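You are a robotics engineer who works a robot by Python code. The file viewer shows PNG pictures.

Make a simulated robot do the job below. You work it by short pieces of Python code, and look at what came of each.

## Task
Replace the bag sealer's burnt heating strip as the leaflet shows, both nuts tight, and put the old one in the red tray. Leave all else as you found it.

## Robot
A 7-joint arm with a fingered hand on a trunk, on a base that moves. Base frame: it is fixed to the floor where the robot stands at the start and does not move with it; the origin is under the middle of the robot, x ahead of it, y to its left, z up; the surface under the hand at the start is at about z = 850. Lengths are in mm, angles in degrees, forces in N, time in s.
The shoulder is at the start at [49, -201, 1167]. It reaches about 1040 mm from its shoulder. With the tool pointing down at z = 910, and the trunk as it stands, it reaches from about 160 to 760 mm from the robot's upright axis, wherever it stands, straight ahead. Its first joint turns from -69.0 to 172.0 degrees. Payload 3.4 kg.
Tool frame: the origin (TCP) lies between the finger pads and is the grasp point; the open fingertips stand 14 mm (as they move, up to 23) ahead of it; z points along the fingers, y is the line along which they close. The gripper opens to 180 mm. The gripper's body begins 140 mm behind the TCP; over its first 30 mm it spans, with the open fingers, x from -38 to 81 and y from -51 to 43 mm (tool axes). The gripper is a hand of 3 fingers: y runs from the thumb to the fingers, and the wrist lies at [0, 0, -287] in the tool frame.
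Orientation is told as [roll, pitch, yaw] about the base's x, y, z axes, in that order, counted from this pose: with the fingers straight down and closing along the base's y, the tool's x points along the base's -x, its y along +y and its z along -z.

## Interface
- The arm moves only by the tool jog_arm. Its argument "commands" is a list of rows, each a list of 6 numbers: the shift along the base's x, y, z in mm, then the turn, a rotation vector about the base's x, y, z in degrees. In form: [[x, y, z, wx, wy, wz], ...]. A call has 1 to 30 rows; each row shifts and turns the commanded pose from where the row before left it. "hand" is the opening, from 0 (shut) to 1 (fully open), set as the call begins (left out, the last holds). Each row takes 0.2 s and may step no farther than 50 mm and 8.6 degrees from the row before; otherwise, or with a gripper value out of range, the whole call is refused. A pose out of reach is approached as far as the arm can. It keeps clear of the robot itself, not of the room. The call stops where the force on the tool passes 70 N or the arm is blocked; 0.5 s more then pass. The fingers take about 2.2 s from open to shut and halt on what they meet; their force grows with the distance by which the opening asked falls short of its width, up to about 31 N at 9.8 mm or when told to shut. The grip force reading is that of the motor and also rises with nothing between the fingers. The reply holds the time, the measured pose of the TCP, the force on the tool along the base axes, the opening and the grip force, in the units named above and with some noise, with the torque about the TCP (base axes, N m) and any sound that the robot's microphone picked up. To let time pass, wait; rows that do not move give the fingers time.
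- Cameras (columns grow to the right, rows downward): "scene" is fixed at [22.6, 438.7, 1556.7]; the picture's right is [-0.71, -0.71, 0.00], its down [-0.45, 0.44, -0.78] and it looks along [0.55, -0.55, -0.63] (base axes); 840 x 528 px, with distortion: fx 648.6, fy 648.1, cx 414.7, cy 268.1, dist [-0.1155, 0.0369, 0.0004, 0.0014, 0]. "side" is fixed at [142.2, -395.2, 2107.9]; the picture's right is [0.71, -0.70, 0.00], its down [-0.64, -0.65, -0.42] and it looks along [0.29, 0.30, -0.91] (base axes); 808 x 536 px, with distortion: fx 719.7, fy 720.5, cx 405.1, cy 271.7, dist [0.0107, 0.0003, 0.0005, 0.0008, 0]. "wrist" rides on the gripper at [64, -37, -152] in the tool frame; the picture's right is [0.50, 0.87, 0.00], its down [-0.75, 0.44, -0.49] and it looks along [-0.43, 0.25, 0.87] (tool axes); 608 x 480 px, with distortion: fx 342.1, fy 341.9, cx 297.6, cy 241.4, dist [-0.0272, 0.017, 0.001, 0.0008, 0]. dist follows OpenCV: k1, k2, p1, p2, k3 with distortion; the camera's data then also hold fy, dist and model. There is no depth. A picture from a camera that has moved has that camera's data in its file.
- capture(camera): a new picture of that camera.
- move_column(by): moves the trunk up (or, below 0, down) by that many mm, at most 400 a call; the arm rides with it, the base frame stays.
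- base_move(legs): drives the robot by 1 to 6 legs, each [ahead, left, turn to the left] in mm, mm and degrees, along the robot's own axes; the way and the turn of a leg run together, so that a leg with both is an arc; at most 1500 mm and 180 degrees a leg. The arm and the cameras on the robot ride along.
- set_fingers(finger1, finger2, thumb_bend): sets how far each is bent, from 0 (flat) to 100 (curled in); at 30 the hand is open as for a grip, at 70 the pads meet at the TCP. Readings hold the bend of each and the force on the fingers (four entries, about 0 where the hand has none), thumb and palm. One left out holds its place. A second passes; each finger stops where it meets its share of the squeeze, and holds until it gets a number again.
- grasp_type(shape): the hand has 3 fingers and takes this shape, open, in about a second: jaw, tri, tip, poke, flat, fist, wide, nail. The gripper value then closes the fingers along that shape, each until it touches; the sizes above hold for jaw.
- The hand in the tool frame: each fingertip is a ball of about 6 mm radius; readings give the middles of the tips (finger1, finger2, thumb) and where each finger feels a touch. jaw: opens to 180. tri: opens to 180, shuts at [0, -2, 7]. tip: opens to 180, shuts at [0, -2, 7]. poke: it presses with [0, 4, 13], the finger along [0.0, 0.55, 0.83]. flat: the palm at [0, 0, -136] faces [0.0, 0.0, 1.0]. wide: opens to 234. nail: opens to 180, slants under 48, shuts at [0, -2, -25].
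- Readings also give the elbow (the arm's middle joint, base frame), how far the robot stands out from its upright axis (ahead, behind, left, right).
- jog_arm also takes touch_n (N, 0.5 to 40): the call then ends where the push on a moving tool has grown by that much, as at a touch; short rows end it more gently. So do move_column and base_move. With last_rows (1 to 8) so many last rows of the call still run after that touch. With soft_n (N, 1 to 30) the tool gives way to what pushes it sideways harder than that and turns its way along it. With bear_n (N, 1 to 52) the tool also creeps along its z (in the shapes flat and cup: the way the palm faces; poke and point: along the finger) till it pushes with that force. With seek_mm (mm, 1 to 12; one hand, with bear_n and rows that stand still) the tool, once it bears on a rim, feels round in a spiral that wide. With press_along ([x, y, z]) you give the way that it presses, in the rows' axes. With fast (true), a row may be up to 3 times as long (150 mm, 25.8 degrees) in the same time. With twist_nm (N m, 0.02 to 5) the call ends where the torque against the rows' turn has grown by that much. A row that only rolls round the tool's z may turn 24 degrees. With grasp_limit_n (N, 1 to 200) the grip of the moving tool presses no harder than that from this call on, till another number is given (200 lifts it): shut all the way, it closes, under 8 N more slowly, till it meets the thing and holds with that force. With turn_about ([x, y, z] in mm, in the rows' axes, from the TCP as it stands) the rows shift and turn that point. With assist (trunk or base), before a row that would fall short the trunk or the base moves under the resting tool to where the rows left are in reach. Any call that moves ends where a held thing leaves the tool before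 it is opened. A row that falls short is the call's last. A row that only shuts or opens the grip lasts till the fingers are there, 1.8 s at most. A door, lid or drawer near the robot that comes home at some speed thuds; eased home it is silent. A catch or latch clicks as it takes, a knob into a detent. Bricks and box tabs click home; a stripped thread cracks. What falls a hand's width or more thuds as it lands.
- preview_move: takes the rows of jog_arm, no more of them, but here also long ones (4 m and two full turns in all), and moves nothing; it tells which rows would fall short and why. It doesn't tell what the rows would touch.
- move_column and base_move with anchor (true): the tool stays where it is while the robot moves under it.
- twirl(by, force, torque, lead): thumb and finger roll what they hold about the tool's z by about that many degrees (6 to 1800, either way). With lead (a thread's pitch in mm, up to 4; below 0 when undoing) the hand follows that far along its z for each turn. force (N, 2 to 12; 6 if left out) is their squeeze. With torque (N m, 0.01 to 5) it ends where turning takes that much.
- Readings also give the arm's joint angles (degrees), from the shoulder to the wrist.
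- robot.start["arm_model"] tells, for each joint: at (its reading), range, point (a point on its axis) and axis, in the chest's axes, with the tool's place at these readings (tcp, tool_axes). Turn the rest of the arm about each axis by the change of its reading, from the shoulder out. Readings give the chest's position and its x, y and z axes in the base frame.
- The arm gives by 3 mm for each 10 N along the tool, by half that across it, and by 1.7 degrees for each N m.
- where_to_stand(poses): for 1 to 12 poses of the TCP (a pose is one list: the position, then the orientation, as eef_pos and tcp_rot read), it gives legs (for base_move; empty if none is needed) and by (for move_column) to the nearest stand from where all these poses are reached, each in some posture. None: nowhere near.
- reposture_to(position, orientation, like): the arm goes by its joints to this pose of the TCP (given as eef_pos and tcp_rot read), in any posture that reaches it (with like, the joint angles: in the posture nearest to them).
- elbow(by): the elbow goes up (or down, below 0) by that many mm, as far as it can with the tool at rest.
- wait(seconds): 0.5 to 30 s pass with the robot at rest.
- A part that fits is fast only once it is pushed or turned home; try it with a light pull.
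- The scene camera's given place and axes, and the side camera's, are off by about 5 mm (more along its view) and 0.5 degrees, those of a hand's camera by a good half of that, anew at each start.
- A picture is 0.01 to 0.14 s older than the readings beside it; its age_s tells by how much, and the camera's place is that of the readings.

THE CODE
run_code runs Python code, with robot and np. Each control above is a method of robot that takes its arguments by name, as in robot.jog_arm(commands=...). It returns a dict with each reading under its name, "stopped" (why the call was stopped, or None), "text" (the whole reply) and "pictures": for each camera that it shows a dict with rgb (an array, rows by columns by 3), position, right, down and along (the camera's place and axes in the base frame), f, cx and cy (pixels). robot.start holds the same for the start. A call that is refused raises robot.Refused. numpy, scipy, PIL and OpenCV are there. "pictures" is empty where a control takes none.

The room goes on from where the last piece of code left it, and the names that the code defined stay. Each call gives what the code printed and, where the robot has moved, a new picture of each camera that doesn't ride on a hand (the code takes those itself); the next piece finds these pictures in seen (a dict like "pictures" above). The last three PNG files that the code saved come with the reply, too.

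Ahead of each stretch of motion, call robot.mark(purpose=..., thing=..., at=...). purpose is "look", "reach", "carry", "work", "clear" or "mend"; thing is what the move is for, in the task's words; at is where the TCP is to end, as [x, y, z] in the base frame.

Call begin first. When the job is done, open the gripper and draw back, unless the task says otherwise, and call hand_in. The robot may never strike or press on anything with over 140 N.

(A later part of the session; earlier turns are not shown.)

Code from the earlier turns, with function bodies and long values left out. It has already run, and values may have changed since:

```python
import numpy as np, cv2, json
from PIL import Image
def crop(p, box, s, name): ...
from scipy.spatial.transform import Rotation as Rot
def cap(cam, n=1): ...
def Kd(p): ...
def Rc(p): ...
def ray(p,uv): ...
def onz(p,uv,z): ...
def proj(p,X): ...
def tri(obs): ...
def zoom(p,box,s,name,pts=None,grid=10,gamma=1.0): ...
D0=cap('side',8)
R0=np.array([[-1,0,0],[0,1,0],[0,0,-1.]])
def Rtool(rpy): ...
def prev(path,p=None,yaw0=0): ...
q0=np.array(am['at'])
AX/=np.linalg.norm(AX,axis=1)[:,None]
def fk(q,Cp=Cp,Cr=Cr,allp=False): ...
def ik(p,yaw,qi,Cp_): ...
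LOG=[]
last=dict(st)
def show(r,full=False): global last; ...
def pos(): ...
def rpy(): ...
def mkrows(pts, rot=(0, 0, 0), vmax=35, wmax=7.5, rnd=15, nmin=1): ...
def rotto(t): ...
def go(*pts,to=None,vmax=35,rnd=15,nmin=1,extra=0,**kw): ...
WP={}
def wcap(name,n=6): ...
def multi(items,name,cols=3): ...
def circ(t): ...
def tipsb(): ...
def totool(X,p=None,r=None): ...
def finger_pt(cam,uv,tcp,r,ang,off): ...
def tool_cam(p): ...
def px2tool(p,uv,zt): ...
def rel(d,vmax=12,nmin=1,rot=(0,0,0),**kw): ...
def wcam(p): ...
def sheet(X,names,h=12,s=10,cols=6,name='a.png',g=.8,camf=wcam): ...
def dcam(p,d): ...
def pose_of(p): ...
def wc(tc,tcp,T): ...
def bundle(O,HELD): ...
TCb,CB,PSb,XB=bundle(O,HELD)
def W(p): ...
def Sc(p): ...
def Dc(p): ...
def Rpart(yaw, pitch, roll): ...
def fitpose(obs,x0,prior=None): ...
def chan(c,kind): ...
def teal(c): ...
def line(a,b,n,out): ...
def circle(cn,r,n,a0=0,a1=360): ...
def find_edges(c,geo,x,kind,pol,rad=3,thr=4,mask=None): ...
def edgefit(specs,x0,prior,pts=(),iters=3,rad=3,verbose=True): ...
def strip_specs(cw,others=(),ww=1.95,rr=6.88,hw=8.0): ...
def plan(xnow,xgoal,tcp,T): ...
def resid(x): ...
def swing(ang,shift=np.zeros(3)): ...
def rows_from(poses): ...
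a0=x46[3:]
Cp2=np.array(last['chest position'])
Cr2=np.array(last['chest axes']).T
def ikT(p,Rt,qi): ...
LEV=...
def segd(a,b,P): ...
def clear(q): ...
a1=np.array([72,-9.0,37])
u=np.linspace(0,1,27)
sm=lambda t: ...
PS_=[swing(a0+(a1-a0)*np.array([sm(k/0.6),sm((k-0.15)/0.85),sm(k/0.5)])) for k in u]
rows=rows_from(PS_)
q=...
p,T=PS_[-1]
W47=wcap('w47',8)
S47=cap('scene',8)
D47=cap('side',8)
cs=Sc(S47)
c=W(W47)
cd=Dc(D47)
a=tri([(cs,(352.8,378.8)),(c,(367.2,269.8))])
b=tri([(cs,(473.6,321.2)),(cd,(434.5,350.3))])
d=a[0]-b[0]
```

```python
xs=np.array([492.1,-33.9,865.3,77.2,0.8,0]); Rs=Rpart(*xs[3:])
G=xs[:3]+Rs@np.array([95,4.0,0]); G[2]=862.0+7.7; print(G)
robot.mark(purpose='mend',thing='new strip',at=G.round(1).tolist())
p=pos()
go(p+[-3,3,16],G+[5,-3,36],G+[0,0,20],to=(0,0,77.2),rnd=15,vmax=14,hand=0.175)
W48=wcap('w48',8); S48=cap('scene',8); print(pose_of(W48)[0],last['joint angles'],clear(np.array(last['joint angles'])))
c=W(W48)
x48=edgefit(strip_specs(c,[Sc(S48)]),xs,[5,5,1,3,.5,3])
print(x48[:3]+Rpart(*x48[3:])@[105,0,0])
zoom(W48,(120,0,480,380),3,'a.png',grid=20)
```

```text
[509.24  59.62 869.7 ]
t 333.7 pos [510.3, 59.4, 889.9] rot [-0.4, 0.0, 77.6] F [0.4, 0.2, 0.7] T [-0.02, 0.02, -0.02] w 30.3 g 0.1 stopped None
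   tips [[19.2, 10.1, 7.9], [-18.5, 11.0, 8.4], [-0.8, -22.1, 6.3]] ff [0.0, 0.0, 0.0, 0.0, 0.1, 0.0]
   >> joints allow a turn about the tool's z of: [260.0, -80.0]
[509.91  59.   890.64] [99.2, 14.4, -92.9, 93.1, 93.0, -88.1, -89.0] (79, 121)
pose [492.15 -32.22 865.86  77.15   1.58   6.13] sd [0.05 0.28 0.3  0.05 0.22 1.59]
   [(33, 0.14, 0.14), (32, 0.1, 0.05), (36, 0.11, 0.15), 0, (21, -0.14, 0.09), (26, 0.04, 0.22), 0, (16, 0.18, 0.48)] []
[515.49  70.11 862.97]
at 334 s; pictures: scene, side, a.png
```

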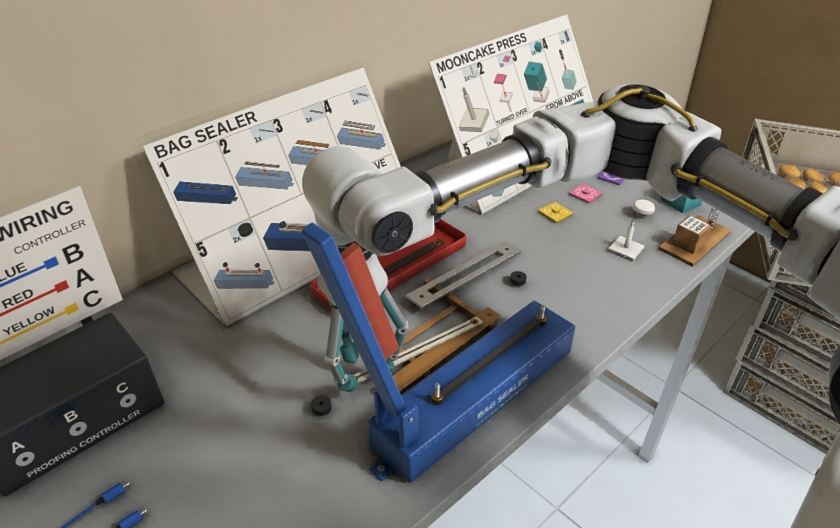

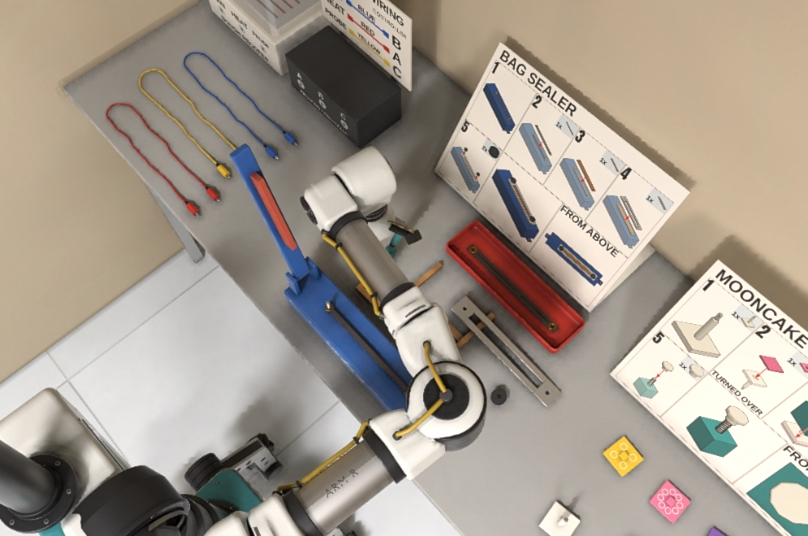

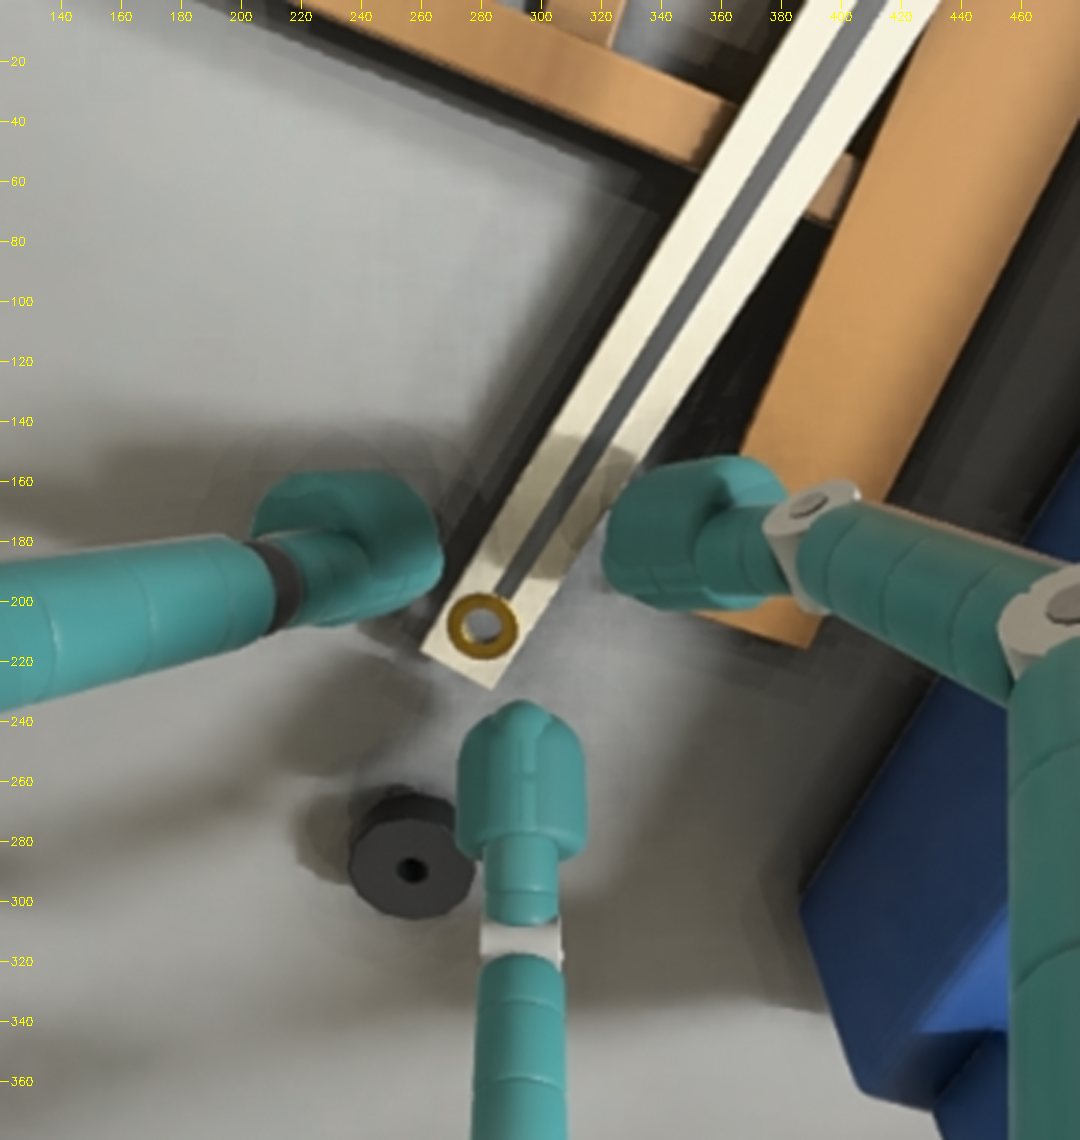

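```python
G=x48[:3]+Rpart(x48[3],x48[4],0)@np.array([94,4.4,0]); G[2]=869.4
rel(G-pose_of(W48)[0],touch_n=2.5,rot=rotto((0,0,77.2)))
W49=wcap('w49'); print(pose_of(W49)[0],G)
if last['stopped'] is None:
    show(robot.set_fingers(finger1=66.6,finger2=66.6,thumb_bend=66.1))
W50=wcap('w50'); S50=cap('scene',8)
Image.fromarray(np.hstack([zoom(W49,(200,0,480,300),2.5,None,grid=20),zoom(W50,(200,0,480,300),2.5,None,grid=20)])).save('a.png')
```

```text
t 335.0 pos [507.8, 61.8, 868.5] rot [-0.1, 0.0, 77.1] F [-1.1, -0.3, 0.3] T [-0.01, -0.02, -0.03] w 30.3 g 0.2 stopped None
   tips [[19.2, 10.1, 7.9], [-18.5, 11.0, 8.4], [-0.8, -22.1, 6.3]] ff [0.0, 0.0, 0.1, 0.0, 0.1, 0.0]
   >> joints allow a turn about the tool's z of: [260.0, -80.0]
[508.03  61.7  868.48] [508.76  60.37 869.4 ]
t 336.3 pos [507.8, 61.8, 868.4] rot [-0.1, 0.0, 77.1] F [-1.1, -0.5, -0.3] T [-0.02, -0.01, 0.03] w 9.8 g 0.2 stopped None
   tips [[12.7, 7.5, 7.9], [-12.0, 6.7, 6.5], [0.0, -13.1, 7.5]] ff [0.0, 0.2, 0.1, 0.1, 0.2, 0.0]
   >> mean force: [0.02, -0.14, -0.2]
at 337 s; pictures: scene, side, a.png
```

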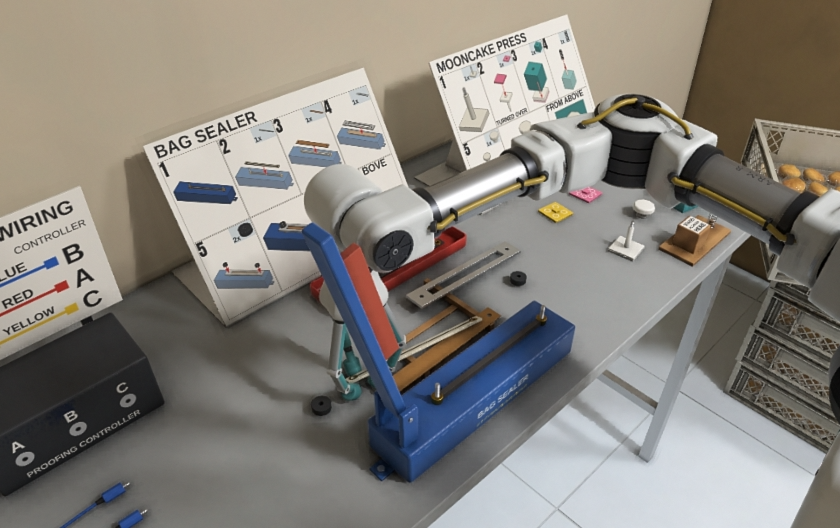

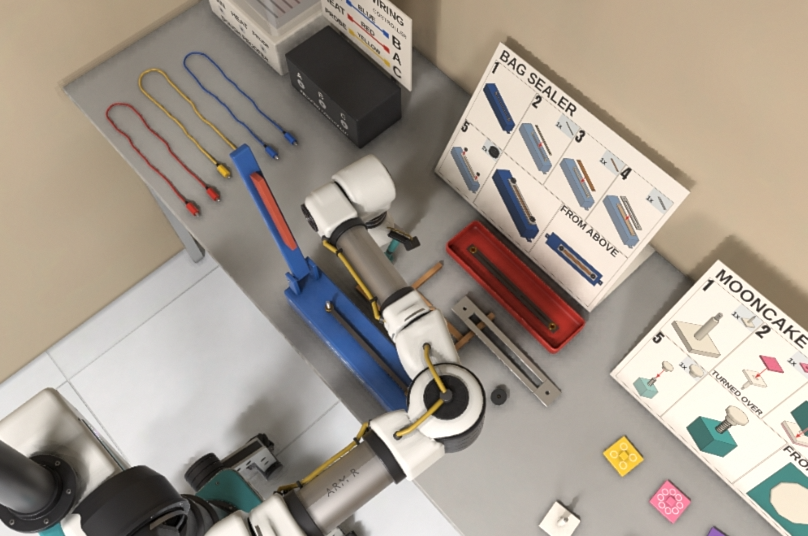

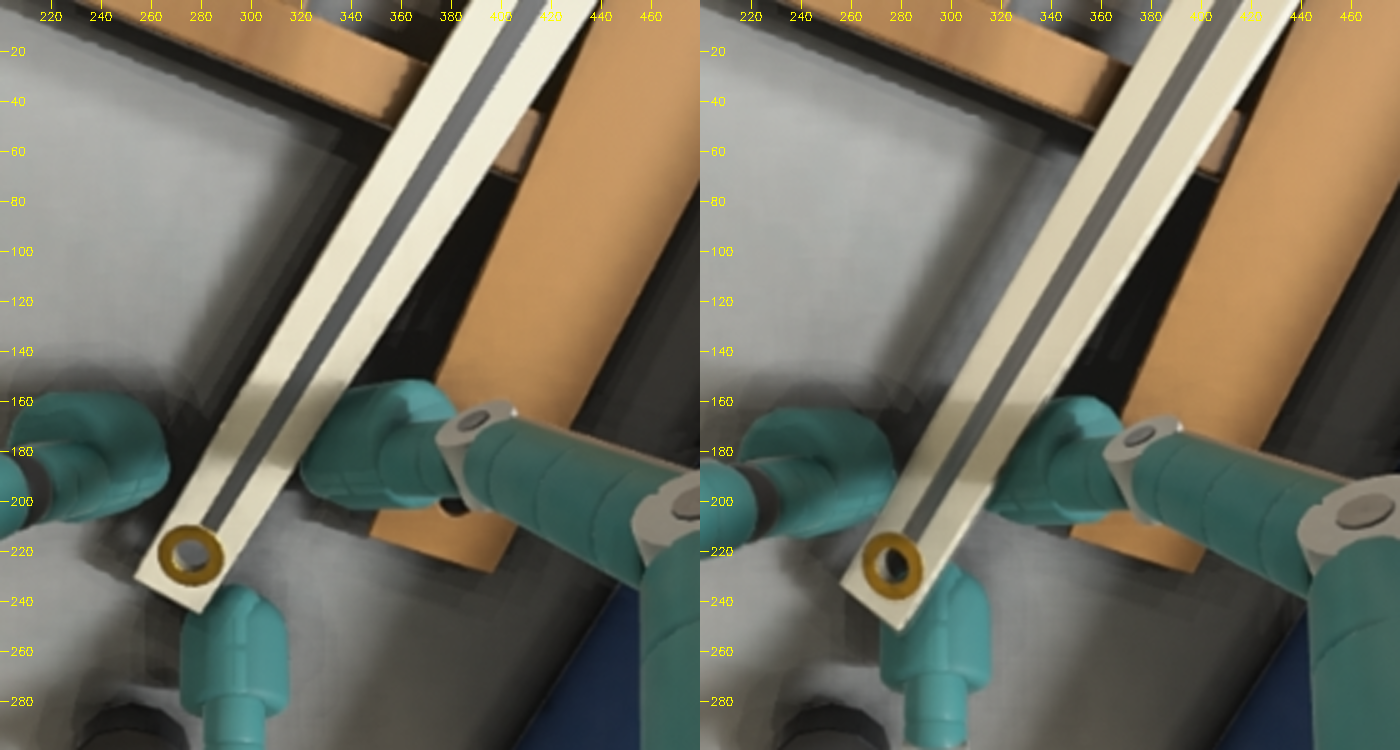

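```python
def TCam(p):
    # wrist camera in a frame with z up, x along -tool x, y along tool y, origin at the TCP
    c=wc(TCb,np.zeros(3),R0); c['rgb']=p['rgb']; return c
for nm,s0 in (('w42',46),('w43',46),('w44',46),('w49',94),('w50',94)):
    p=WP[nm]; print(nm,'tips',p['tips'].tolist())
    x=np.array([-s0,-4.7,-6,0,0,0.]) if nm!='w50' else np.array([-s0,-4.7,-3,0,0,25.])
    if nm=='w44': x[4]=-3.3; x[2]-=2.6; x[5]=5
    x=edgefit(strip_specs(TCam(p)),x,[5,5,5,3,5,8],rad=5,iters=4)
    R=Rpart(*x[3:]); print('    top at grip: centre',x[:3]+R@[s0,0,0],'near',(x[:3]+R@[s0,8,0])[2].round(2),'far',(x[:3]+R@[s0,-8,0])[2].round(2))
```

```text
w42 tips [[22.3, 12.5, 6.9], [-23.7, 13.2, 7.0], [0.7, -25.0, 7.0]]
pose [-43.33  -4.27  -6.99   0.12   0.4    2.46] sd [0.55 0.22 1.12 0.1  0.47 1.02]
   [(47, 0.01, 0.1), (47, 0.03, 0.06), (36, -0.01, 0.18), 0, (33, -0.01, 0.17), (38, 0.03, 0.3)] []
    top at grip: centre [ 2.67 -4.18 -7.32] near -6.97 far -7.66
w43 tips [[14.5, 8.1, 7.5], [-13.7, 7.3, 7.1], [0.2, -16.4, 8.5]]
pose [-43.72  -5.38  -6.55  -0.63   0.55   4.51] sd [0.55 0.21 1.1  0.09 0.45 1.01]
   [(47, 0.04, 0.08), (46, 0.05, 0.05), (36, -0.01, 0.15), 0, (22, -0.05, 0.07), (33, 0.03, 0.19)] []
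    top at grip: centre [ 2.27 -5.89 -6.99] near -6.36 far -7.62
w44 tips [[14.5, 8.1, 7.5], [-12.7, 8.8, 7.2], [0.2, -16.4, 8.5]]
pose [-43.59  -5.55 -10.5   -0.44  -3.37   5.94] sd [0.55 0.21 1.16 0.09 0.49 1.13]
   [(47, 0.05, 0.12), (47, 0.04, 0.05), (36, -0.03, 0.18), 0, (22, -0.23, 0.08), (32, 0.48, 0.33)] []
    top at grip: centre [ 2.33 -5.91 -7.79] near -6.96 far -8.62
w49 tips [[19.2, 10.1, 7.9], [-18.5, 11.0, 8.4], [-0.8, -22.1, 6.3]]
pose [-93.66  -5.18  -3.94   0.12   1.6    7.12] sd [0.3  0.29 1.49 0.13 0.67 1.37]
   [(31, 0.06, 0.1), (31, 0.08, 0.05), (36, -0.01, 0.15), 0, (22, -0.17, 0.1), (25, 0.03, 0.21)] []
    top at grip: centre [ 0.3  -4.99 -6.57] near -5.58 far -7.56
w50 tips [[12.7, 7.5, 7.9], [-12.0, 6.7, 6.5], [0.0, -13.1, 7.5]]
pose [-95.02  -7.39   5.38   1.31   2.83  28.26] sd [0.39 0.39 2.03 0.15 0.81 1.05]
   [(30, 0.25, 0.28), (30, 0.06, 0.05), (36, 0.01, 0.14), 0, (20, -1.56, 0.12), (21, 0.71, 0.29)] []
    top at grip: centre [-1.16 -5.25  0.74] near 4.52 far -3.04
at 337 s; pictures: none, as the robot has not moved
```

```python
show(robot.set_fingers(finger1=63,finger2=63,thumb_bend=62.6))
show(robot.jog_arm(commands=[[0.3,-1.5,1.8,0,0,0]]))
W51=wcap('w51'); print(pose_of(W51)[0])
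x=edgefit(strip_specs(TCam(W51)),[-93,-4.7,-6,0,1.5,7],[5,5,5,3,5,8],rad=5,iters=4)
R=Rpart(*x[3:]); print('    top at grip: centre',x[:3]+R@[93,0,0],'near',(x[:3]+R@[93,8,0]).round(2),'far',(x[:3]+R@[93,-8,0]).round(2))
zoom(W51,(200,0,480,300),3,'a.png',grid=20)
```

```text
t 337.7 pos [507.8, 61.8, 868.4] rot [-0.1, 0.0, 77.1] F [-0.4, -0.5, 0.9] T [0.01, 0.0, 0.02] w 24.7 g 0.1 stopped None
   tips [[19.4, 10.5, 6.6], [-18.8, 10.7, 7.5], [0.2, -24.9, 7.0]] ff [0.1, 0.0, 0.0, 0.0, 0.0, 0.1]
   >> mean force: [-0.22, -0.39, 0.11]
t 338.5 pos [508.6, 60.6, 869.7] rot [-0.1, -0.1, 77.1] F [0.0, 0.5, 0.0] T [-0.02, -0.01, -0.01] w 24.7 g 0.2 stopped None
   tips [[19.4, 10.5, 6.6], [-18.8, 10.7, 7.5], [0.2, -24.9, 7.0]] ff [0.1, 0.1, 0.0, 0.1, 0.0, 0.1]
   >> joints allow a turn about the tool's z of: [260.0, -80.0]
[508.69  59.54 869.92]
pose [-92.46  -4.74  -5.19  -0.16   1.76   6.52] sd [0.31 0.29 1.5  0.13 0.66 1.36]
   [(32, 0.04, 0.12), (31, 0.08, 0.05), (36, 0.01, 0.15), 0, (22, -0.16, 0.09), (25, 0.07, 0.27)] []
    top at grip: centre [ 0.5  -5.   -8.04] near [ 0.55  2.95 -7.14] far [  0.44 -12.94  -8.95]
at 338 s; pictures: scene, side, a.png
```

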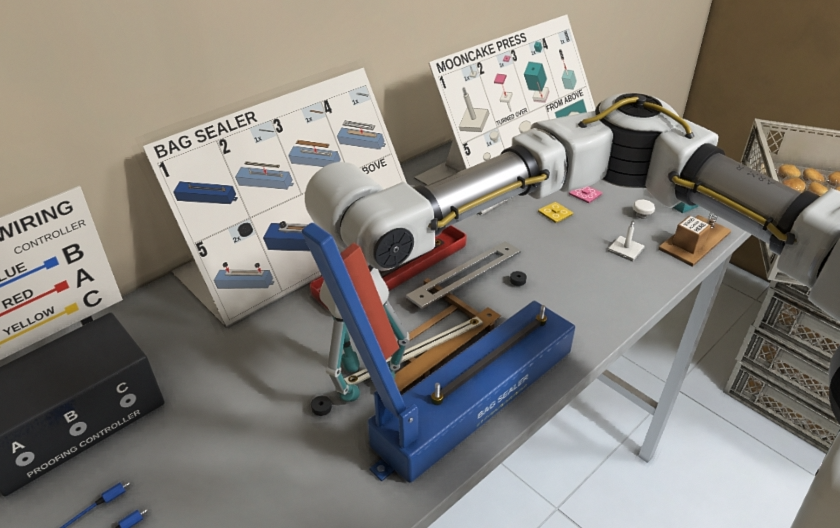

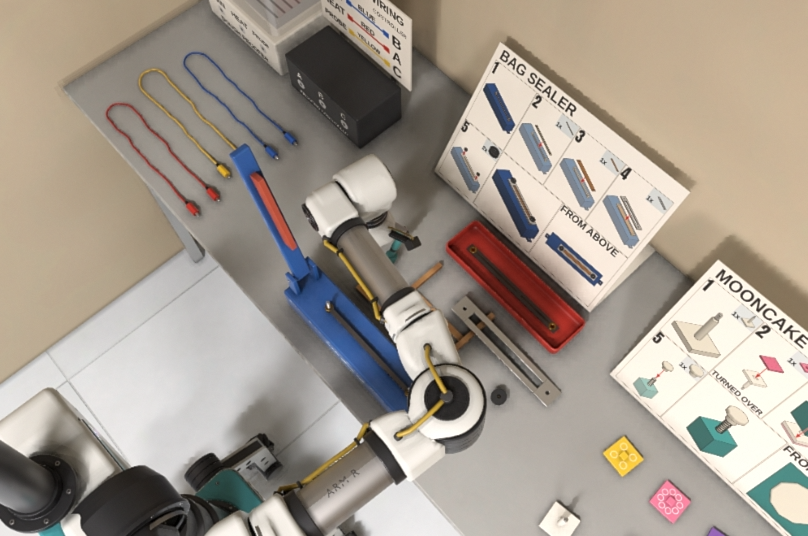

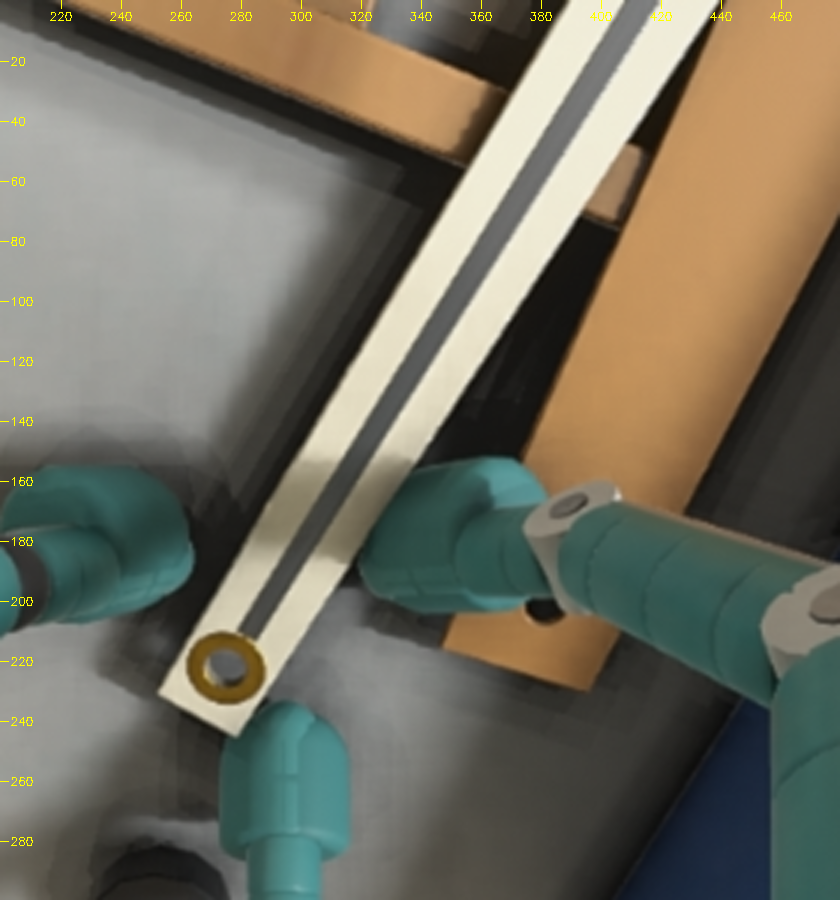

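```python
show(robot.set_fingers(finger1=64,finger2=64,thumb_bend=67.3))
if last['finger forces'][4]<2.5: show(robot.wait(seconds=0.7))
print(last['bend'])
W52=wcap('w52'); S52=cap('scene',8)
x=edgefit(strip_specs(TCam(W52)),[-93,-3,-6,0,1.5,7],[5,5,5,3,5,8],rad=5,iters=4)
R=Rpart(*x[3:]); print('    top at grip: centre',x[:3]+R@[93,0,0],'near',(x[:3]+R@[93,8,0]).round(2),'far',(x[:3]+R@[93,-8,0]).round(2))
zoom(W52,(200,0,480,300),3,'a.png',grid=20)
```

```text
t 339.8 pos [508.7, 60.6, 869.4] rot [-0.1, 0.0, 77.1] F [-0.7, 0.6, 0.2] T [-0.03, 0.0, -0.02] w 16.2 g 2.3 stopped None
   tips [[16.8, 11.1, 7.2], [-17.0, 11.9, 6.7], [0.3, -14.8, 8.0]] ff [1.0, 1.0, 0.0, 0.1, 2.1, 0.0]
   >> mean force: [-0.04, -0.26, -0.19]
   >> touch: [[16.1, 6.3, 9.0], [-16.3, 5.8, 7.1], [-0.4, -10.2, 6.9]]
t 340.5 pos [508.7, 60.6, 869.4] rot [-0.1, 0.0, 77.1] F [-0.1, 0.1, -0.2] T [0.0, 0.01, 0.02] w 15.8 g 3.9 stopped None
   tips [[18.0, 11.0, 8.3], [-18.3, 10.9, 8.4], [0.3, -14.8, 8.0]] ff [1.9, 1.9, 0.0, 0.0, 3.7, 0.0]
   >> mean force: [-0.13, -0.01, -0.18]
   >> touch: [[17.2, 6.2, 7.8], [-18.8, 5.9, 8.1], [-0.4, -9.5, 8.3]]
[64.0, 64.0, 67.0]
pose [-92.23  -3.91  -5.03   0.66   2.13   4.37] sd [0.34 0.31 1.52 0.14 0.64 1.34]
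   [(32, 0.03, 0.09), (31, 0.06, 0.05), (32, 0.01, 0.13), 0, (22, -0.1, 0.07), (22, 0.07, 0.33)] []
    top at grip: centre [ 0.7  -2.84 -8.49] near [ 0.63  5.14 -7.88] far [  0.77 -10.82  -9.1 ]
at 340 s; pictures: scene, side, a.png
```

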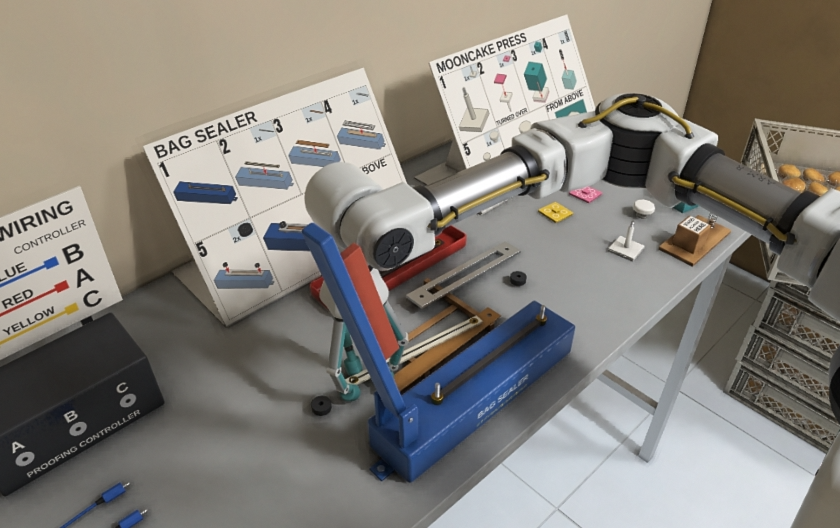

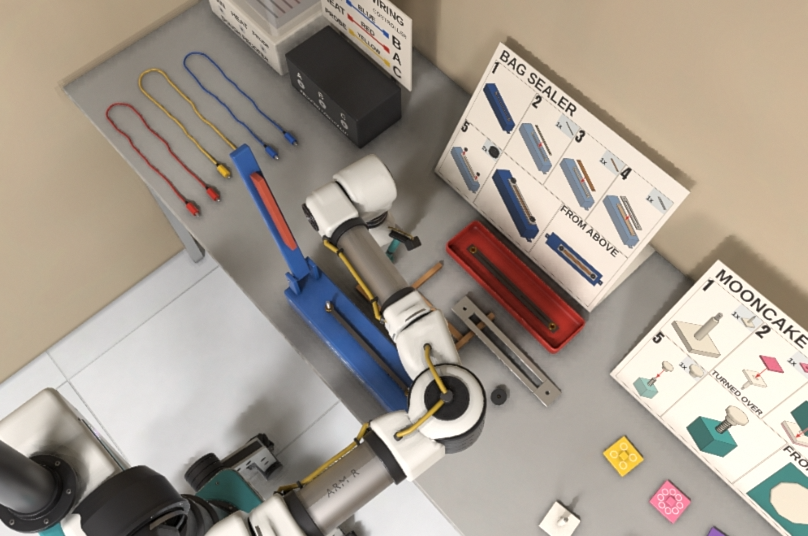

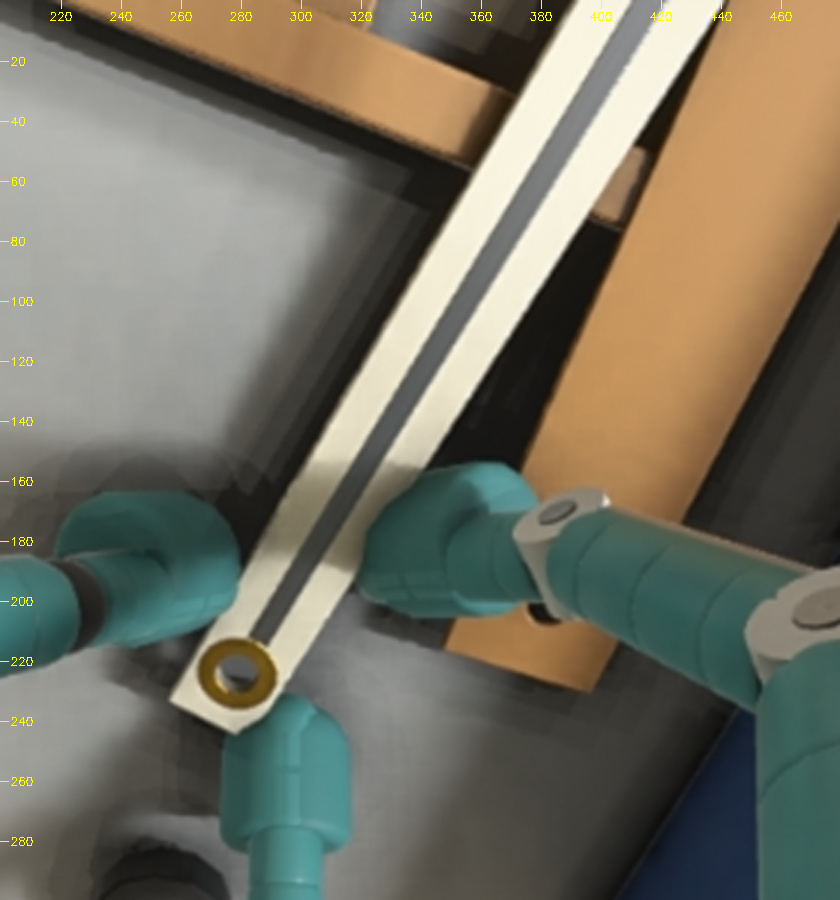

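```python
tcp0,T0=pose_of(W52)
xc=np.r_[tcp0+T0@R0.T@x[:3]]; ya=np.degrees(np.arctan2(*(T0@R0.T@Rpart(*x[3:])[:,0])[[1,0]])); print(xc,ya)
def slid(k):
    a=sm(k/0.55); b=sm((k-0.3)/0.7)
    cen=xc+a*np.array([-8,-36,0])+b*np.array([520-(xc[0]-8),0,0]); dR=Rot.from_euler('z',b*(87.7-ya),degrees=True).as_matrix()
    return cen+dR@(tcp0-xc)+[0,0,0.9*sm(k/0.15)],dR@T0
PS_=[slid(k) for k in np.linspace(0,1,17)]; rows=rows_from(PS_); print(np.abs(rows).max(0),PS_[-1][0])
robot.mark(purpose='mend',thing='new strip',at=PS_[-1][0].round(1).tolist())
show(robot.jog_arm(commands=rows,touch_n=4))
W53=wcap('w53'); S53=cap('scene',8); D53=cap('side',8)
zoom(W53,(120,0,480,300),3,'a.png',grid=20); zoom(S53,(320,260,520,400),6,'b.png')
```

```text
[491.93 -31.24 864.73] 77.71887550395418
[2.8  6.39 0.51 0.   0.   1.39] [520.84  25.07 870.57]
t 344.2 pos [522.0, 23.8, 869.8] rot [0.4, 0.0, 87.1] F [0.1, -0.9, 0.6] T [0.01, 0.01, 0.04] w 15.7 g 3.8 stopped None
   tips [[18.0, 11.0, 8.3], [-18.3, 10.9, 8.4], [0.3, -14.8, 8.0]] ff [2.0, 1.8, 0.1, 0.0, 3.7, 0.1]
   >> touch: [[18.1, 5.5, 8.0], [-17.4, 5.6, 7.4], [-0.2, -10.8, 7.7]]
   >> joints allow a turn about the tool's z of: [270.0, -70.0]
at 344 s; pictures: scene, side, a.png, b.png
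```

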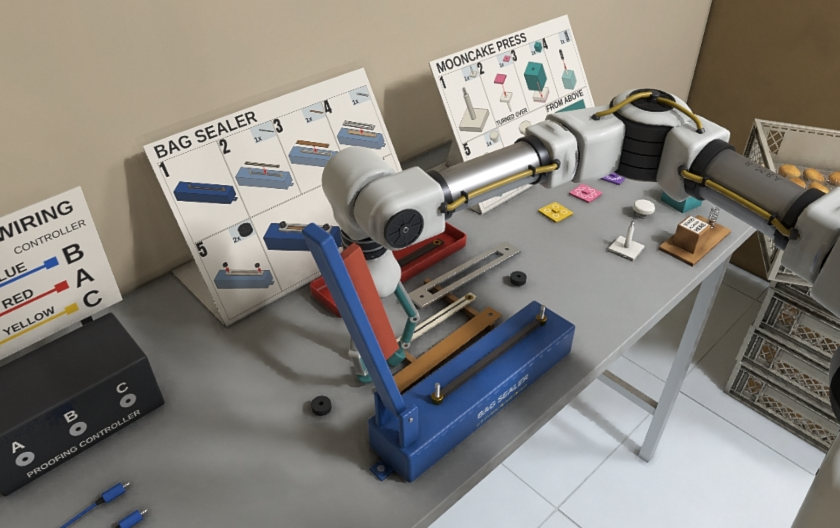

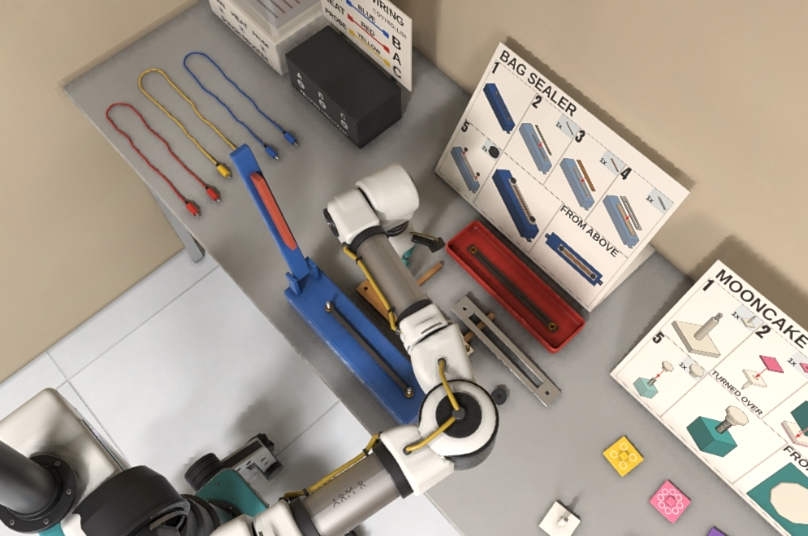

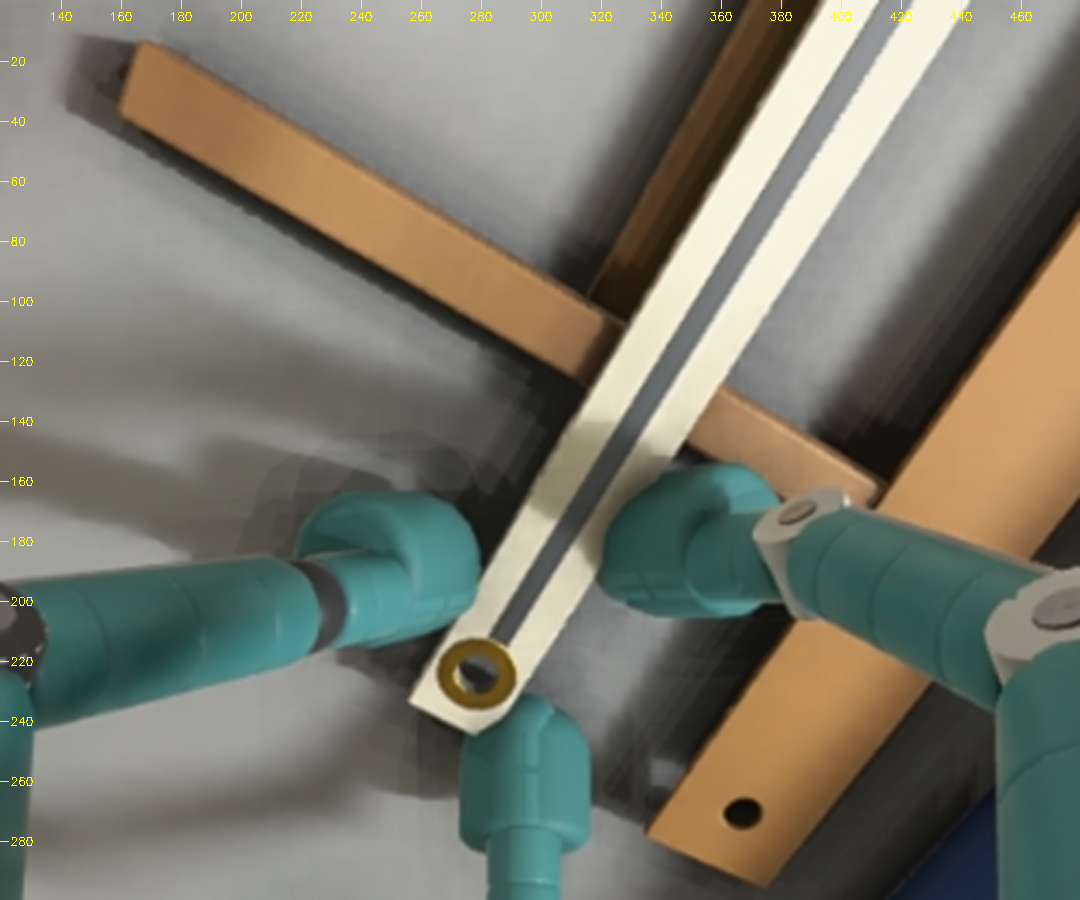

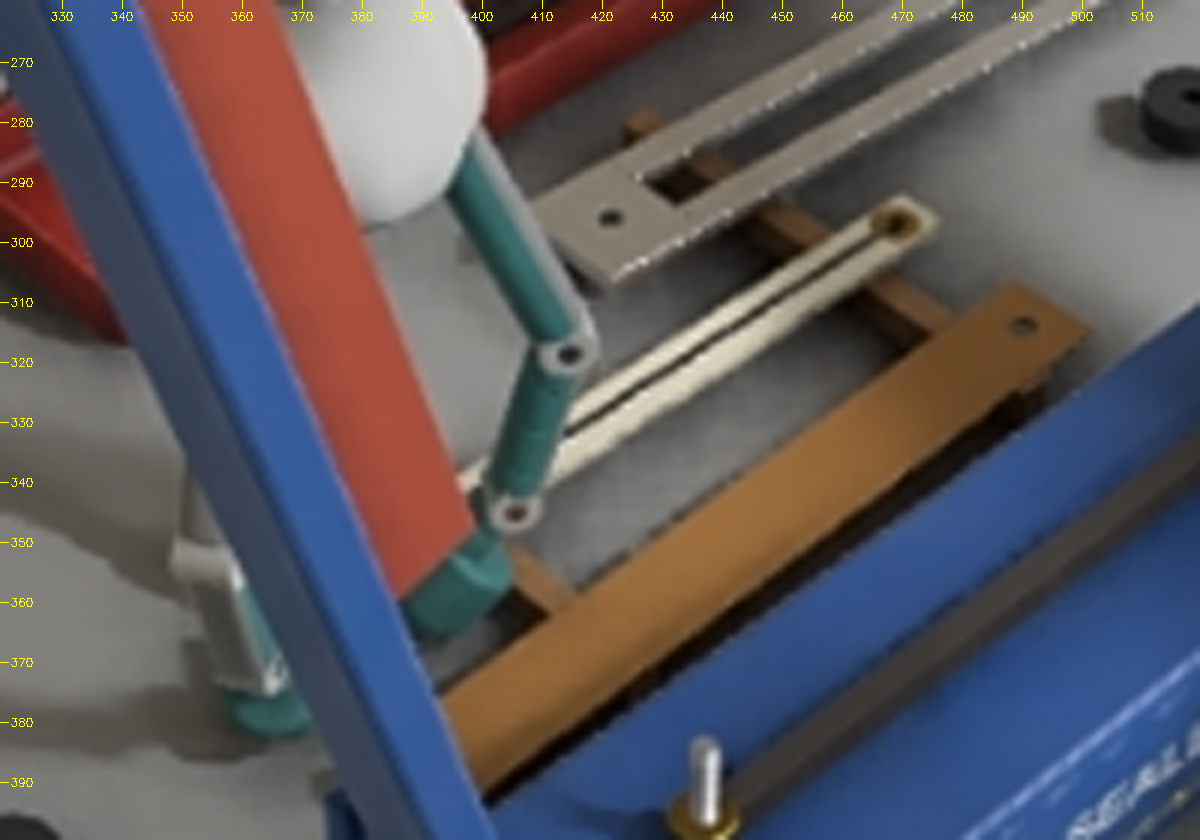

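```python
import inspect
print(pos(), rpy())
```

```text
[522.   23.8 869.8] [ 0.4  0.  87.1]
at 344 s; pictures: none, as the robot has not moved
```

```python
Sn=cap('scene',6); Dn=cap('side',6); Wn=wcap('c2_0')
Image.fromarray(Wn['rgb']).save('w.png')
Image.fromarray(Sn['rgb']).save('s.png')
Image.fromarray(Dn['rgb']).save('d.png')
print(last['text'])
print(list(WP.keys()))
```

```text
time_s: 344.2
eef_pos: [522.0, 23.8, 869.8]
tcp_rot: [0.4, 0.0, 87.1]
force: [0.1, -0.9, 0.6]
ft_torque: [0.01, 0.01, 0.04]
width: 15.7
gripper_force: 3.8
shape: fingers
bend: [64.0, 64.0, 67.0]
finger forces: [2.0, 1.8, 0.1, 0.0, 3.7, 0.1]
fingertips: [[18.0, 11.0, 8.3], [-18.3, 10.9, 8.4], [0.3, -14.8, 8.0]]
touch: [[18.1, 5.5, 8.0], [-17.4, 5.6, 7.4], [-0.2, -10.8, 7.7]]
joint angles: [97.6, 18.2, -93.7, 93.6, 91.9, -87.1, -101.8]
elbow: [332.8, -294.1, 1179.0]
joints allow a turn about the tool's z of: [270.0, -70.0]
trunk travel left (down, up): [-275.0, 267.0]
robot x, y, heading: [-93.3, 1.9, -0.0]
stands out: [682.0, 264.0, 238.0, 359.0]
chest position: [-58.3, -2.6, 1169.8]
chest axes: [[0.995, 0.0002, -0.0994], [0.0001, 1.0, 0.0025], [0.0994, -0.0025, 0.995]]
['w1', 'w2', 'w3', 'w4', 'w5', 'w6', 'w7', 'w8', 'w9', 'w10', 'w11', 'w12', 'w13', 'w14', 'w15', 'w16', 'w17', 'w18', 'w19', 'w0', 'w20', 'w21', 'w22', 'w23', 'w24', 'w25', 'w26', 'w27', 'w28', 'w29', 'w30', 'w31', 'w32', 'w33', 'w34', 'w35', 'w36', 'w37', 'w38', 'w39', 'w40', 'w41', 'w42', 'w43', 'w44', 'w45', 'w46', 'w47', 'w48', 'w49', 'w50', 'w51', 'w52', 'w53', 'c2_0']
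at 344 s; pictures: w.png, s.png, d.png
```

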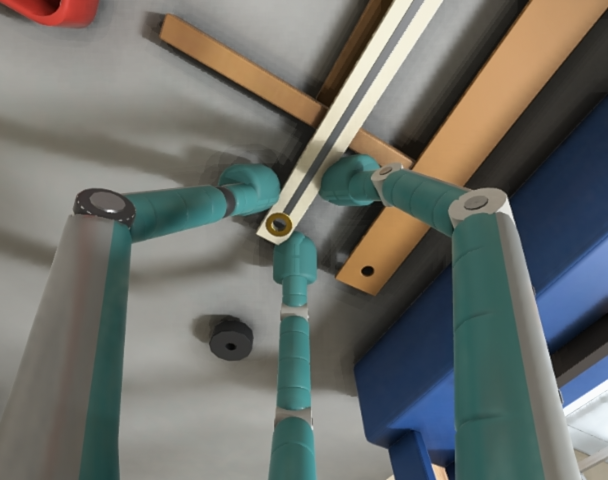

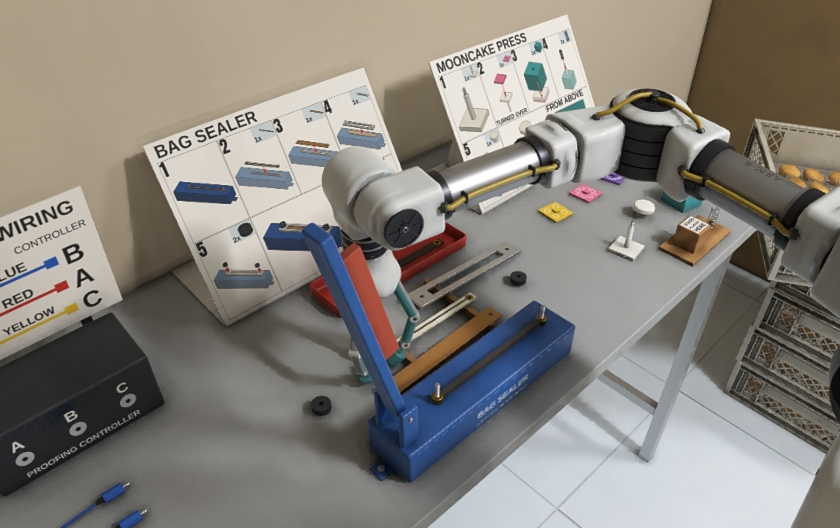

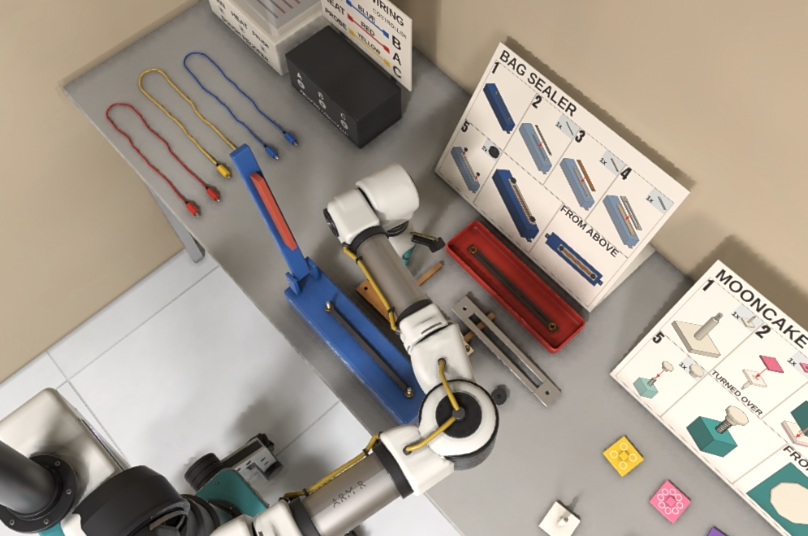

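```python
cw=W(Wn); cs=Sc(Sn); cd=Dc(Dn)
x=edgefit(strip_specs(cw,[cs]),[520,-68,863.3,87.7,0,0],[5,5,1,3,.5,2])
zoom(Wn,(270,0,450,180),5,'w.png',gamma=.7)
zoom(Sn,(380,230,540,390),6,'s.png',gamma=.8)
u,v=proj(Dc(D0),np.array([527,-90,858.]))[0]
zoom(D0,(u-80,v-80,u+80,v+80),6,'d.png',gamma=.8)
```

```text
pose [519.74 -68.92 863.84  87.08   0.71   2.38] sd [0.07 0.27 0.3  0.05 0.2  1.21]
   [(32, 0.05, 0.16), (31, 0.07, 0.06), (32, 0.04, 0.15), 0, (22, 0.02, 0.1), (22, 0.38, 0.43), (2, 0.61, 1.14), (16, 0.32, 0.84)] []
at 344 s; pictures: w.png, s.png, d.png
```

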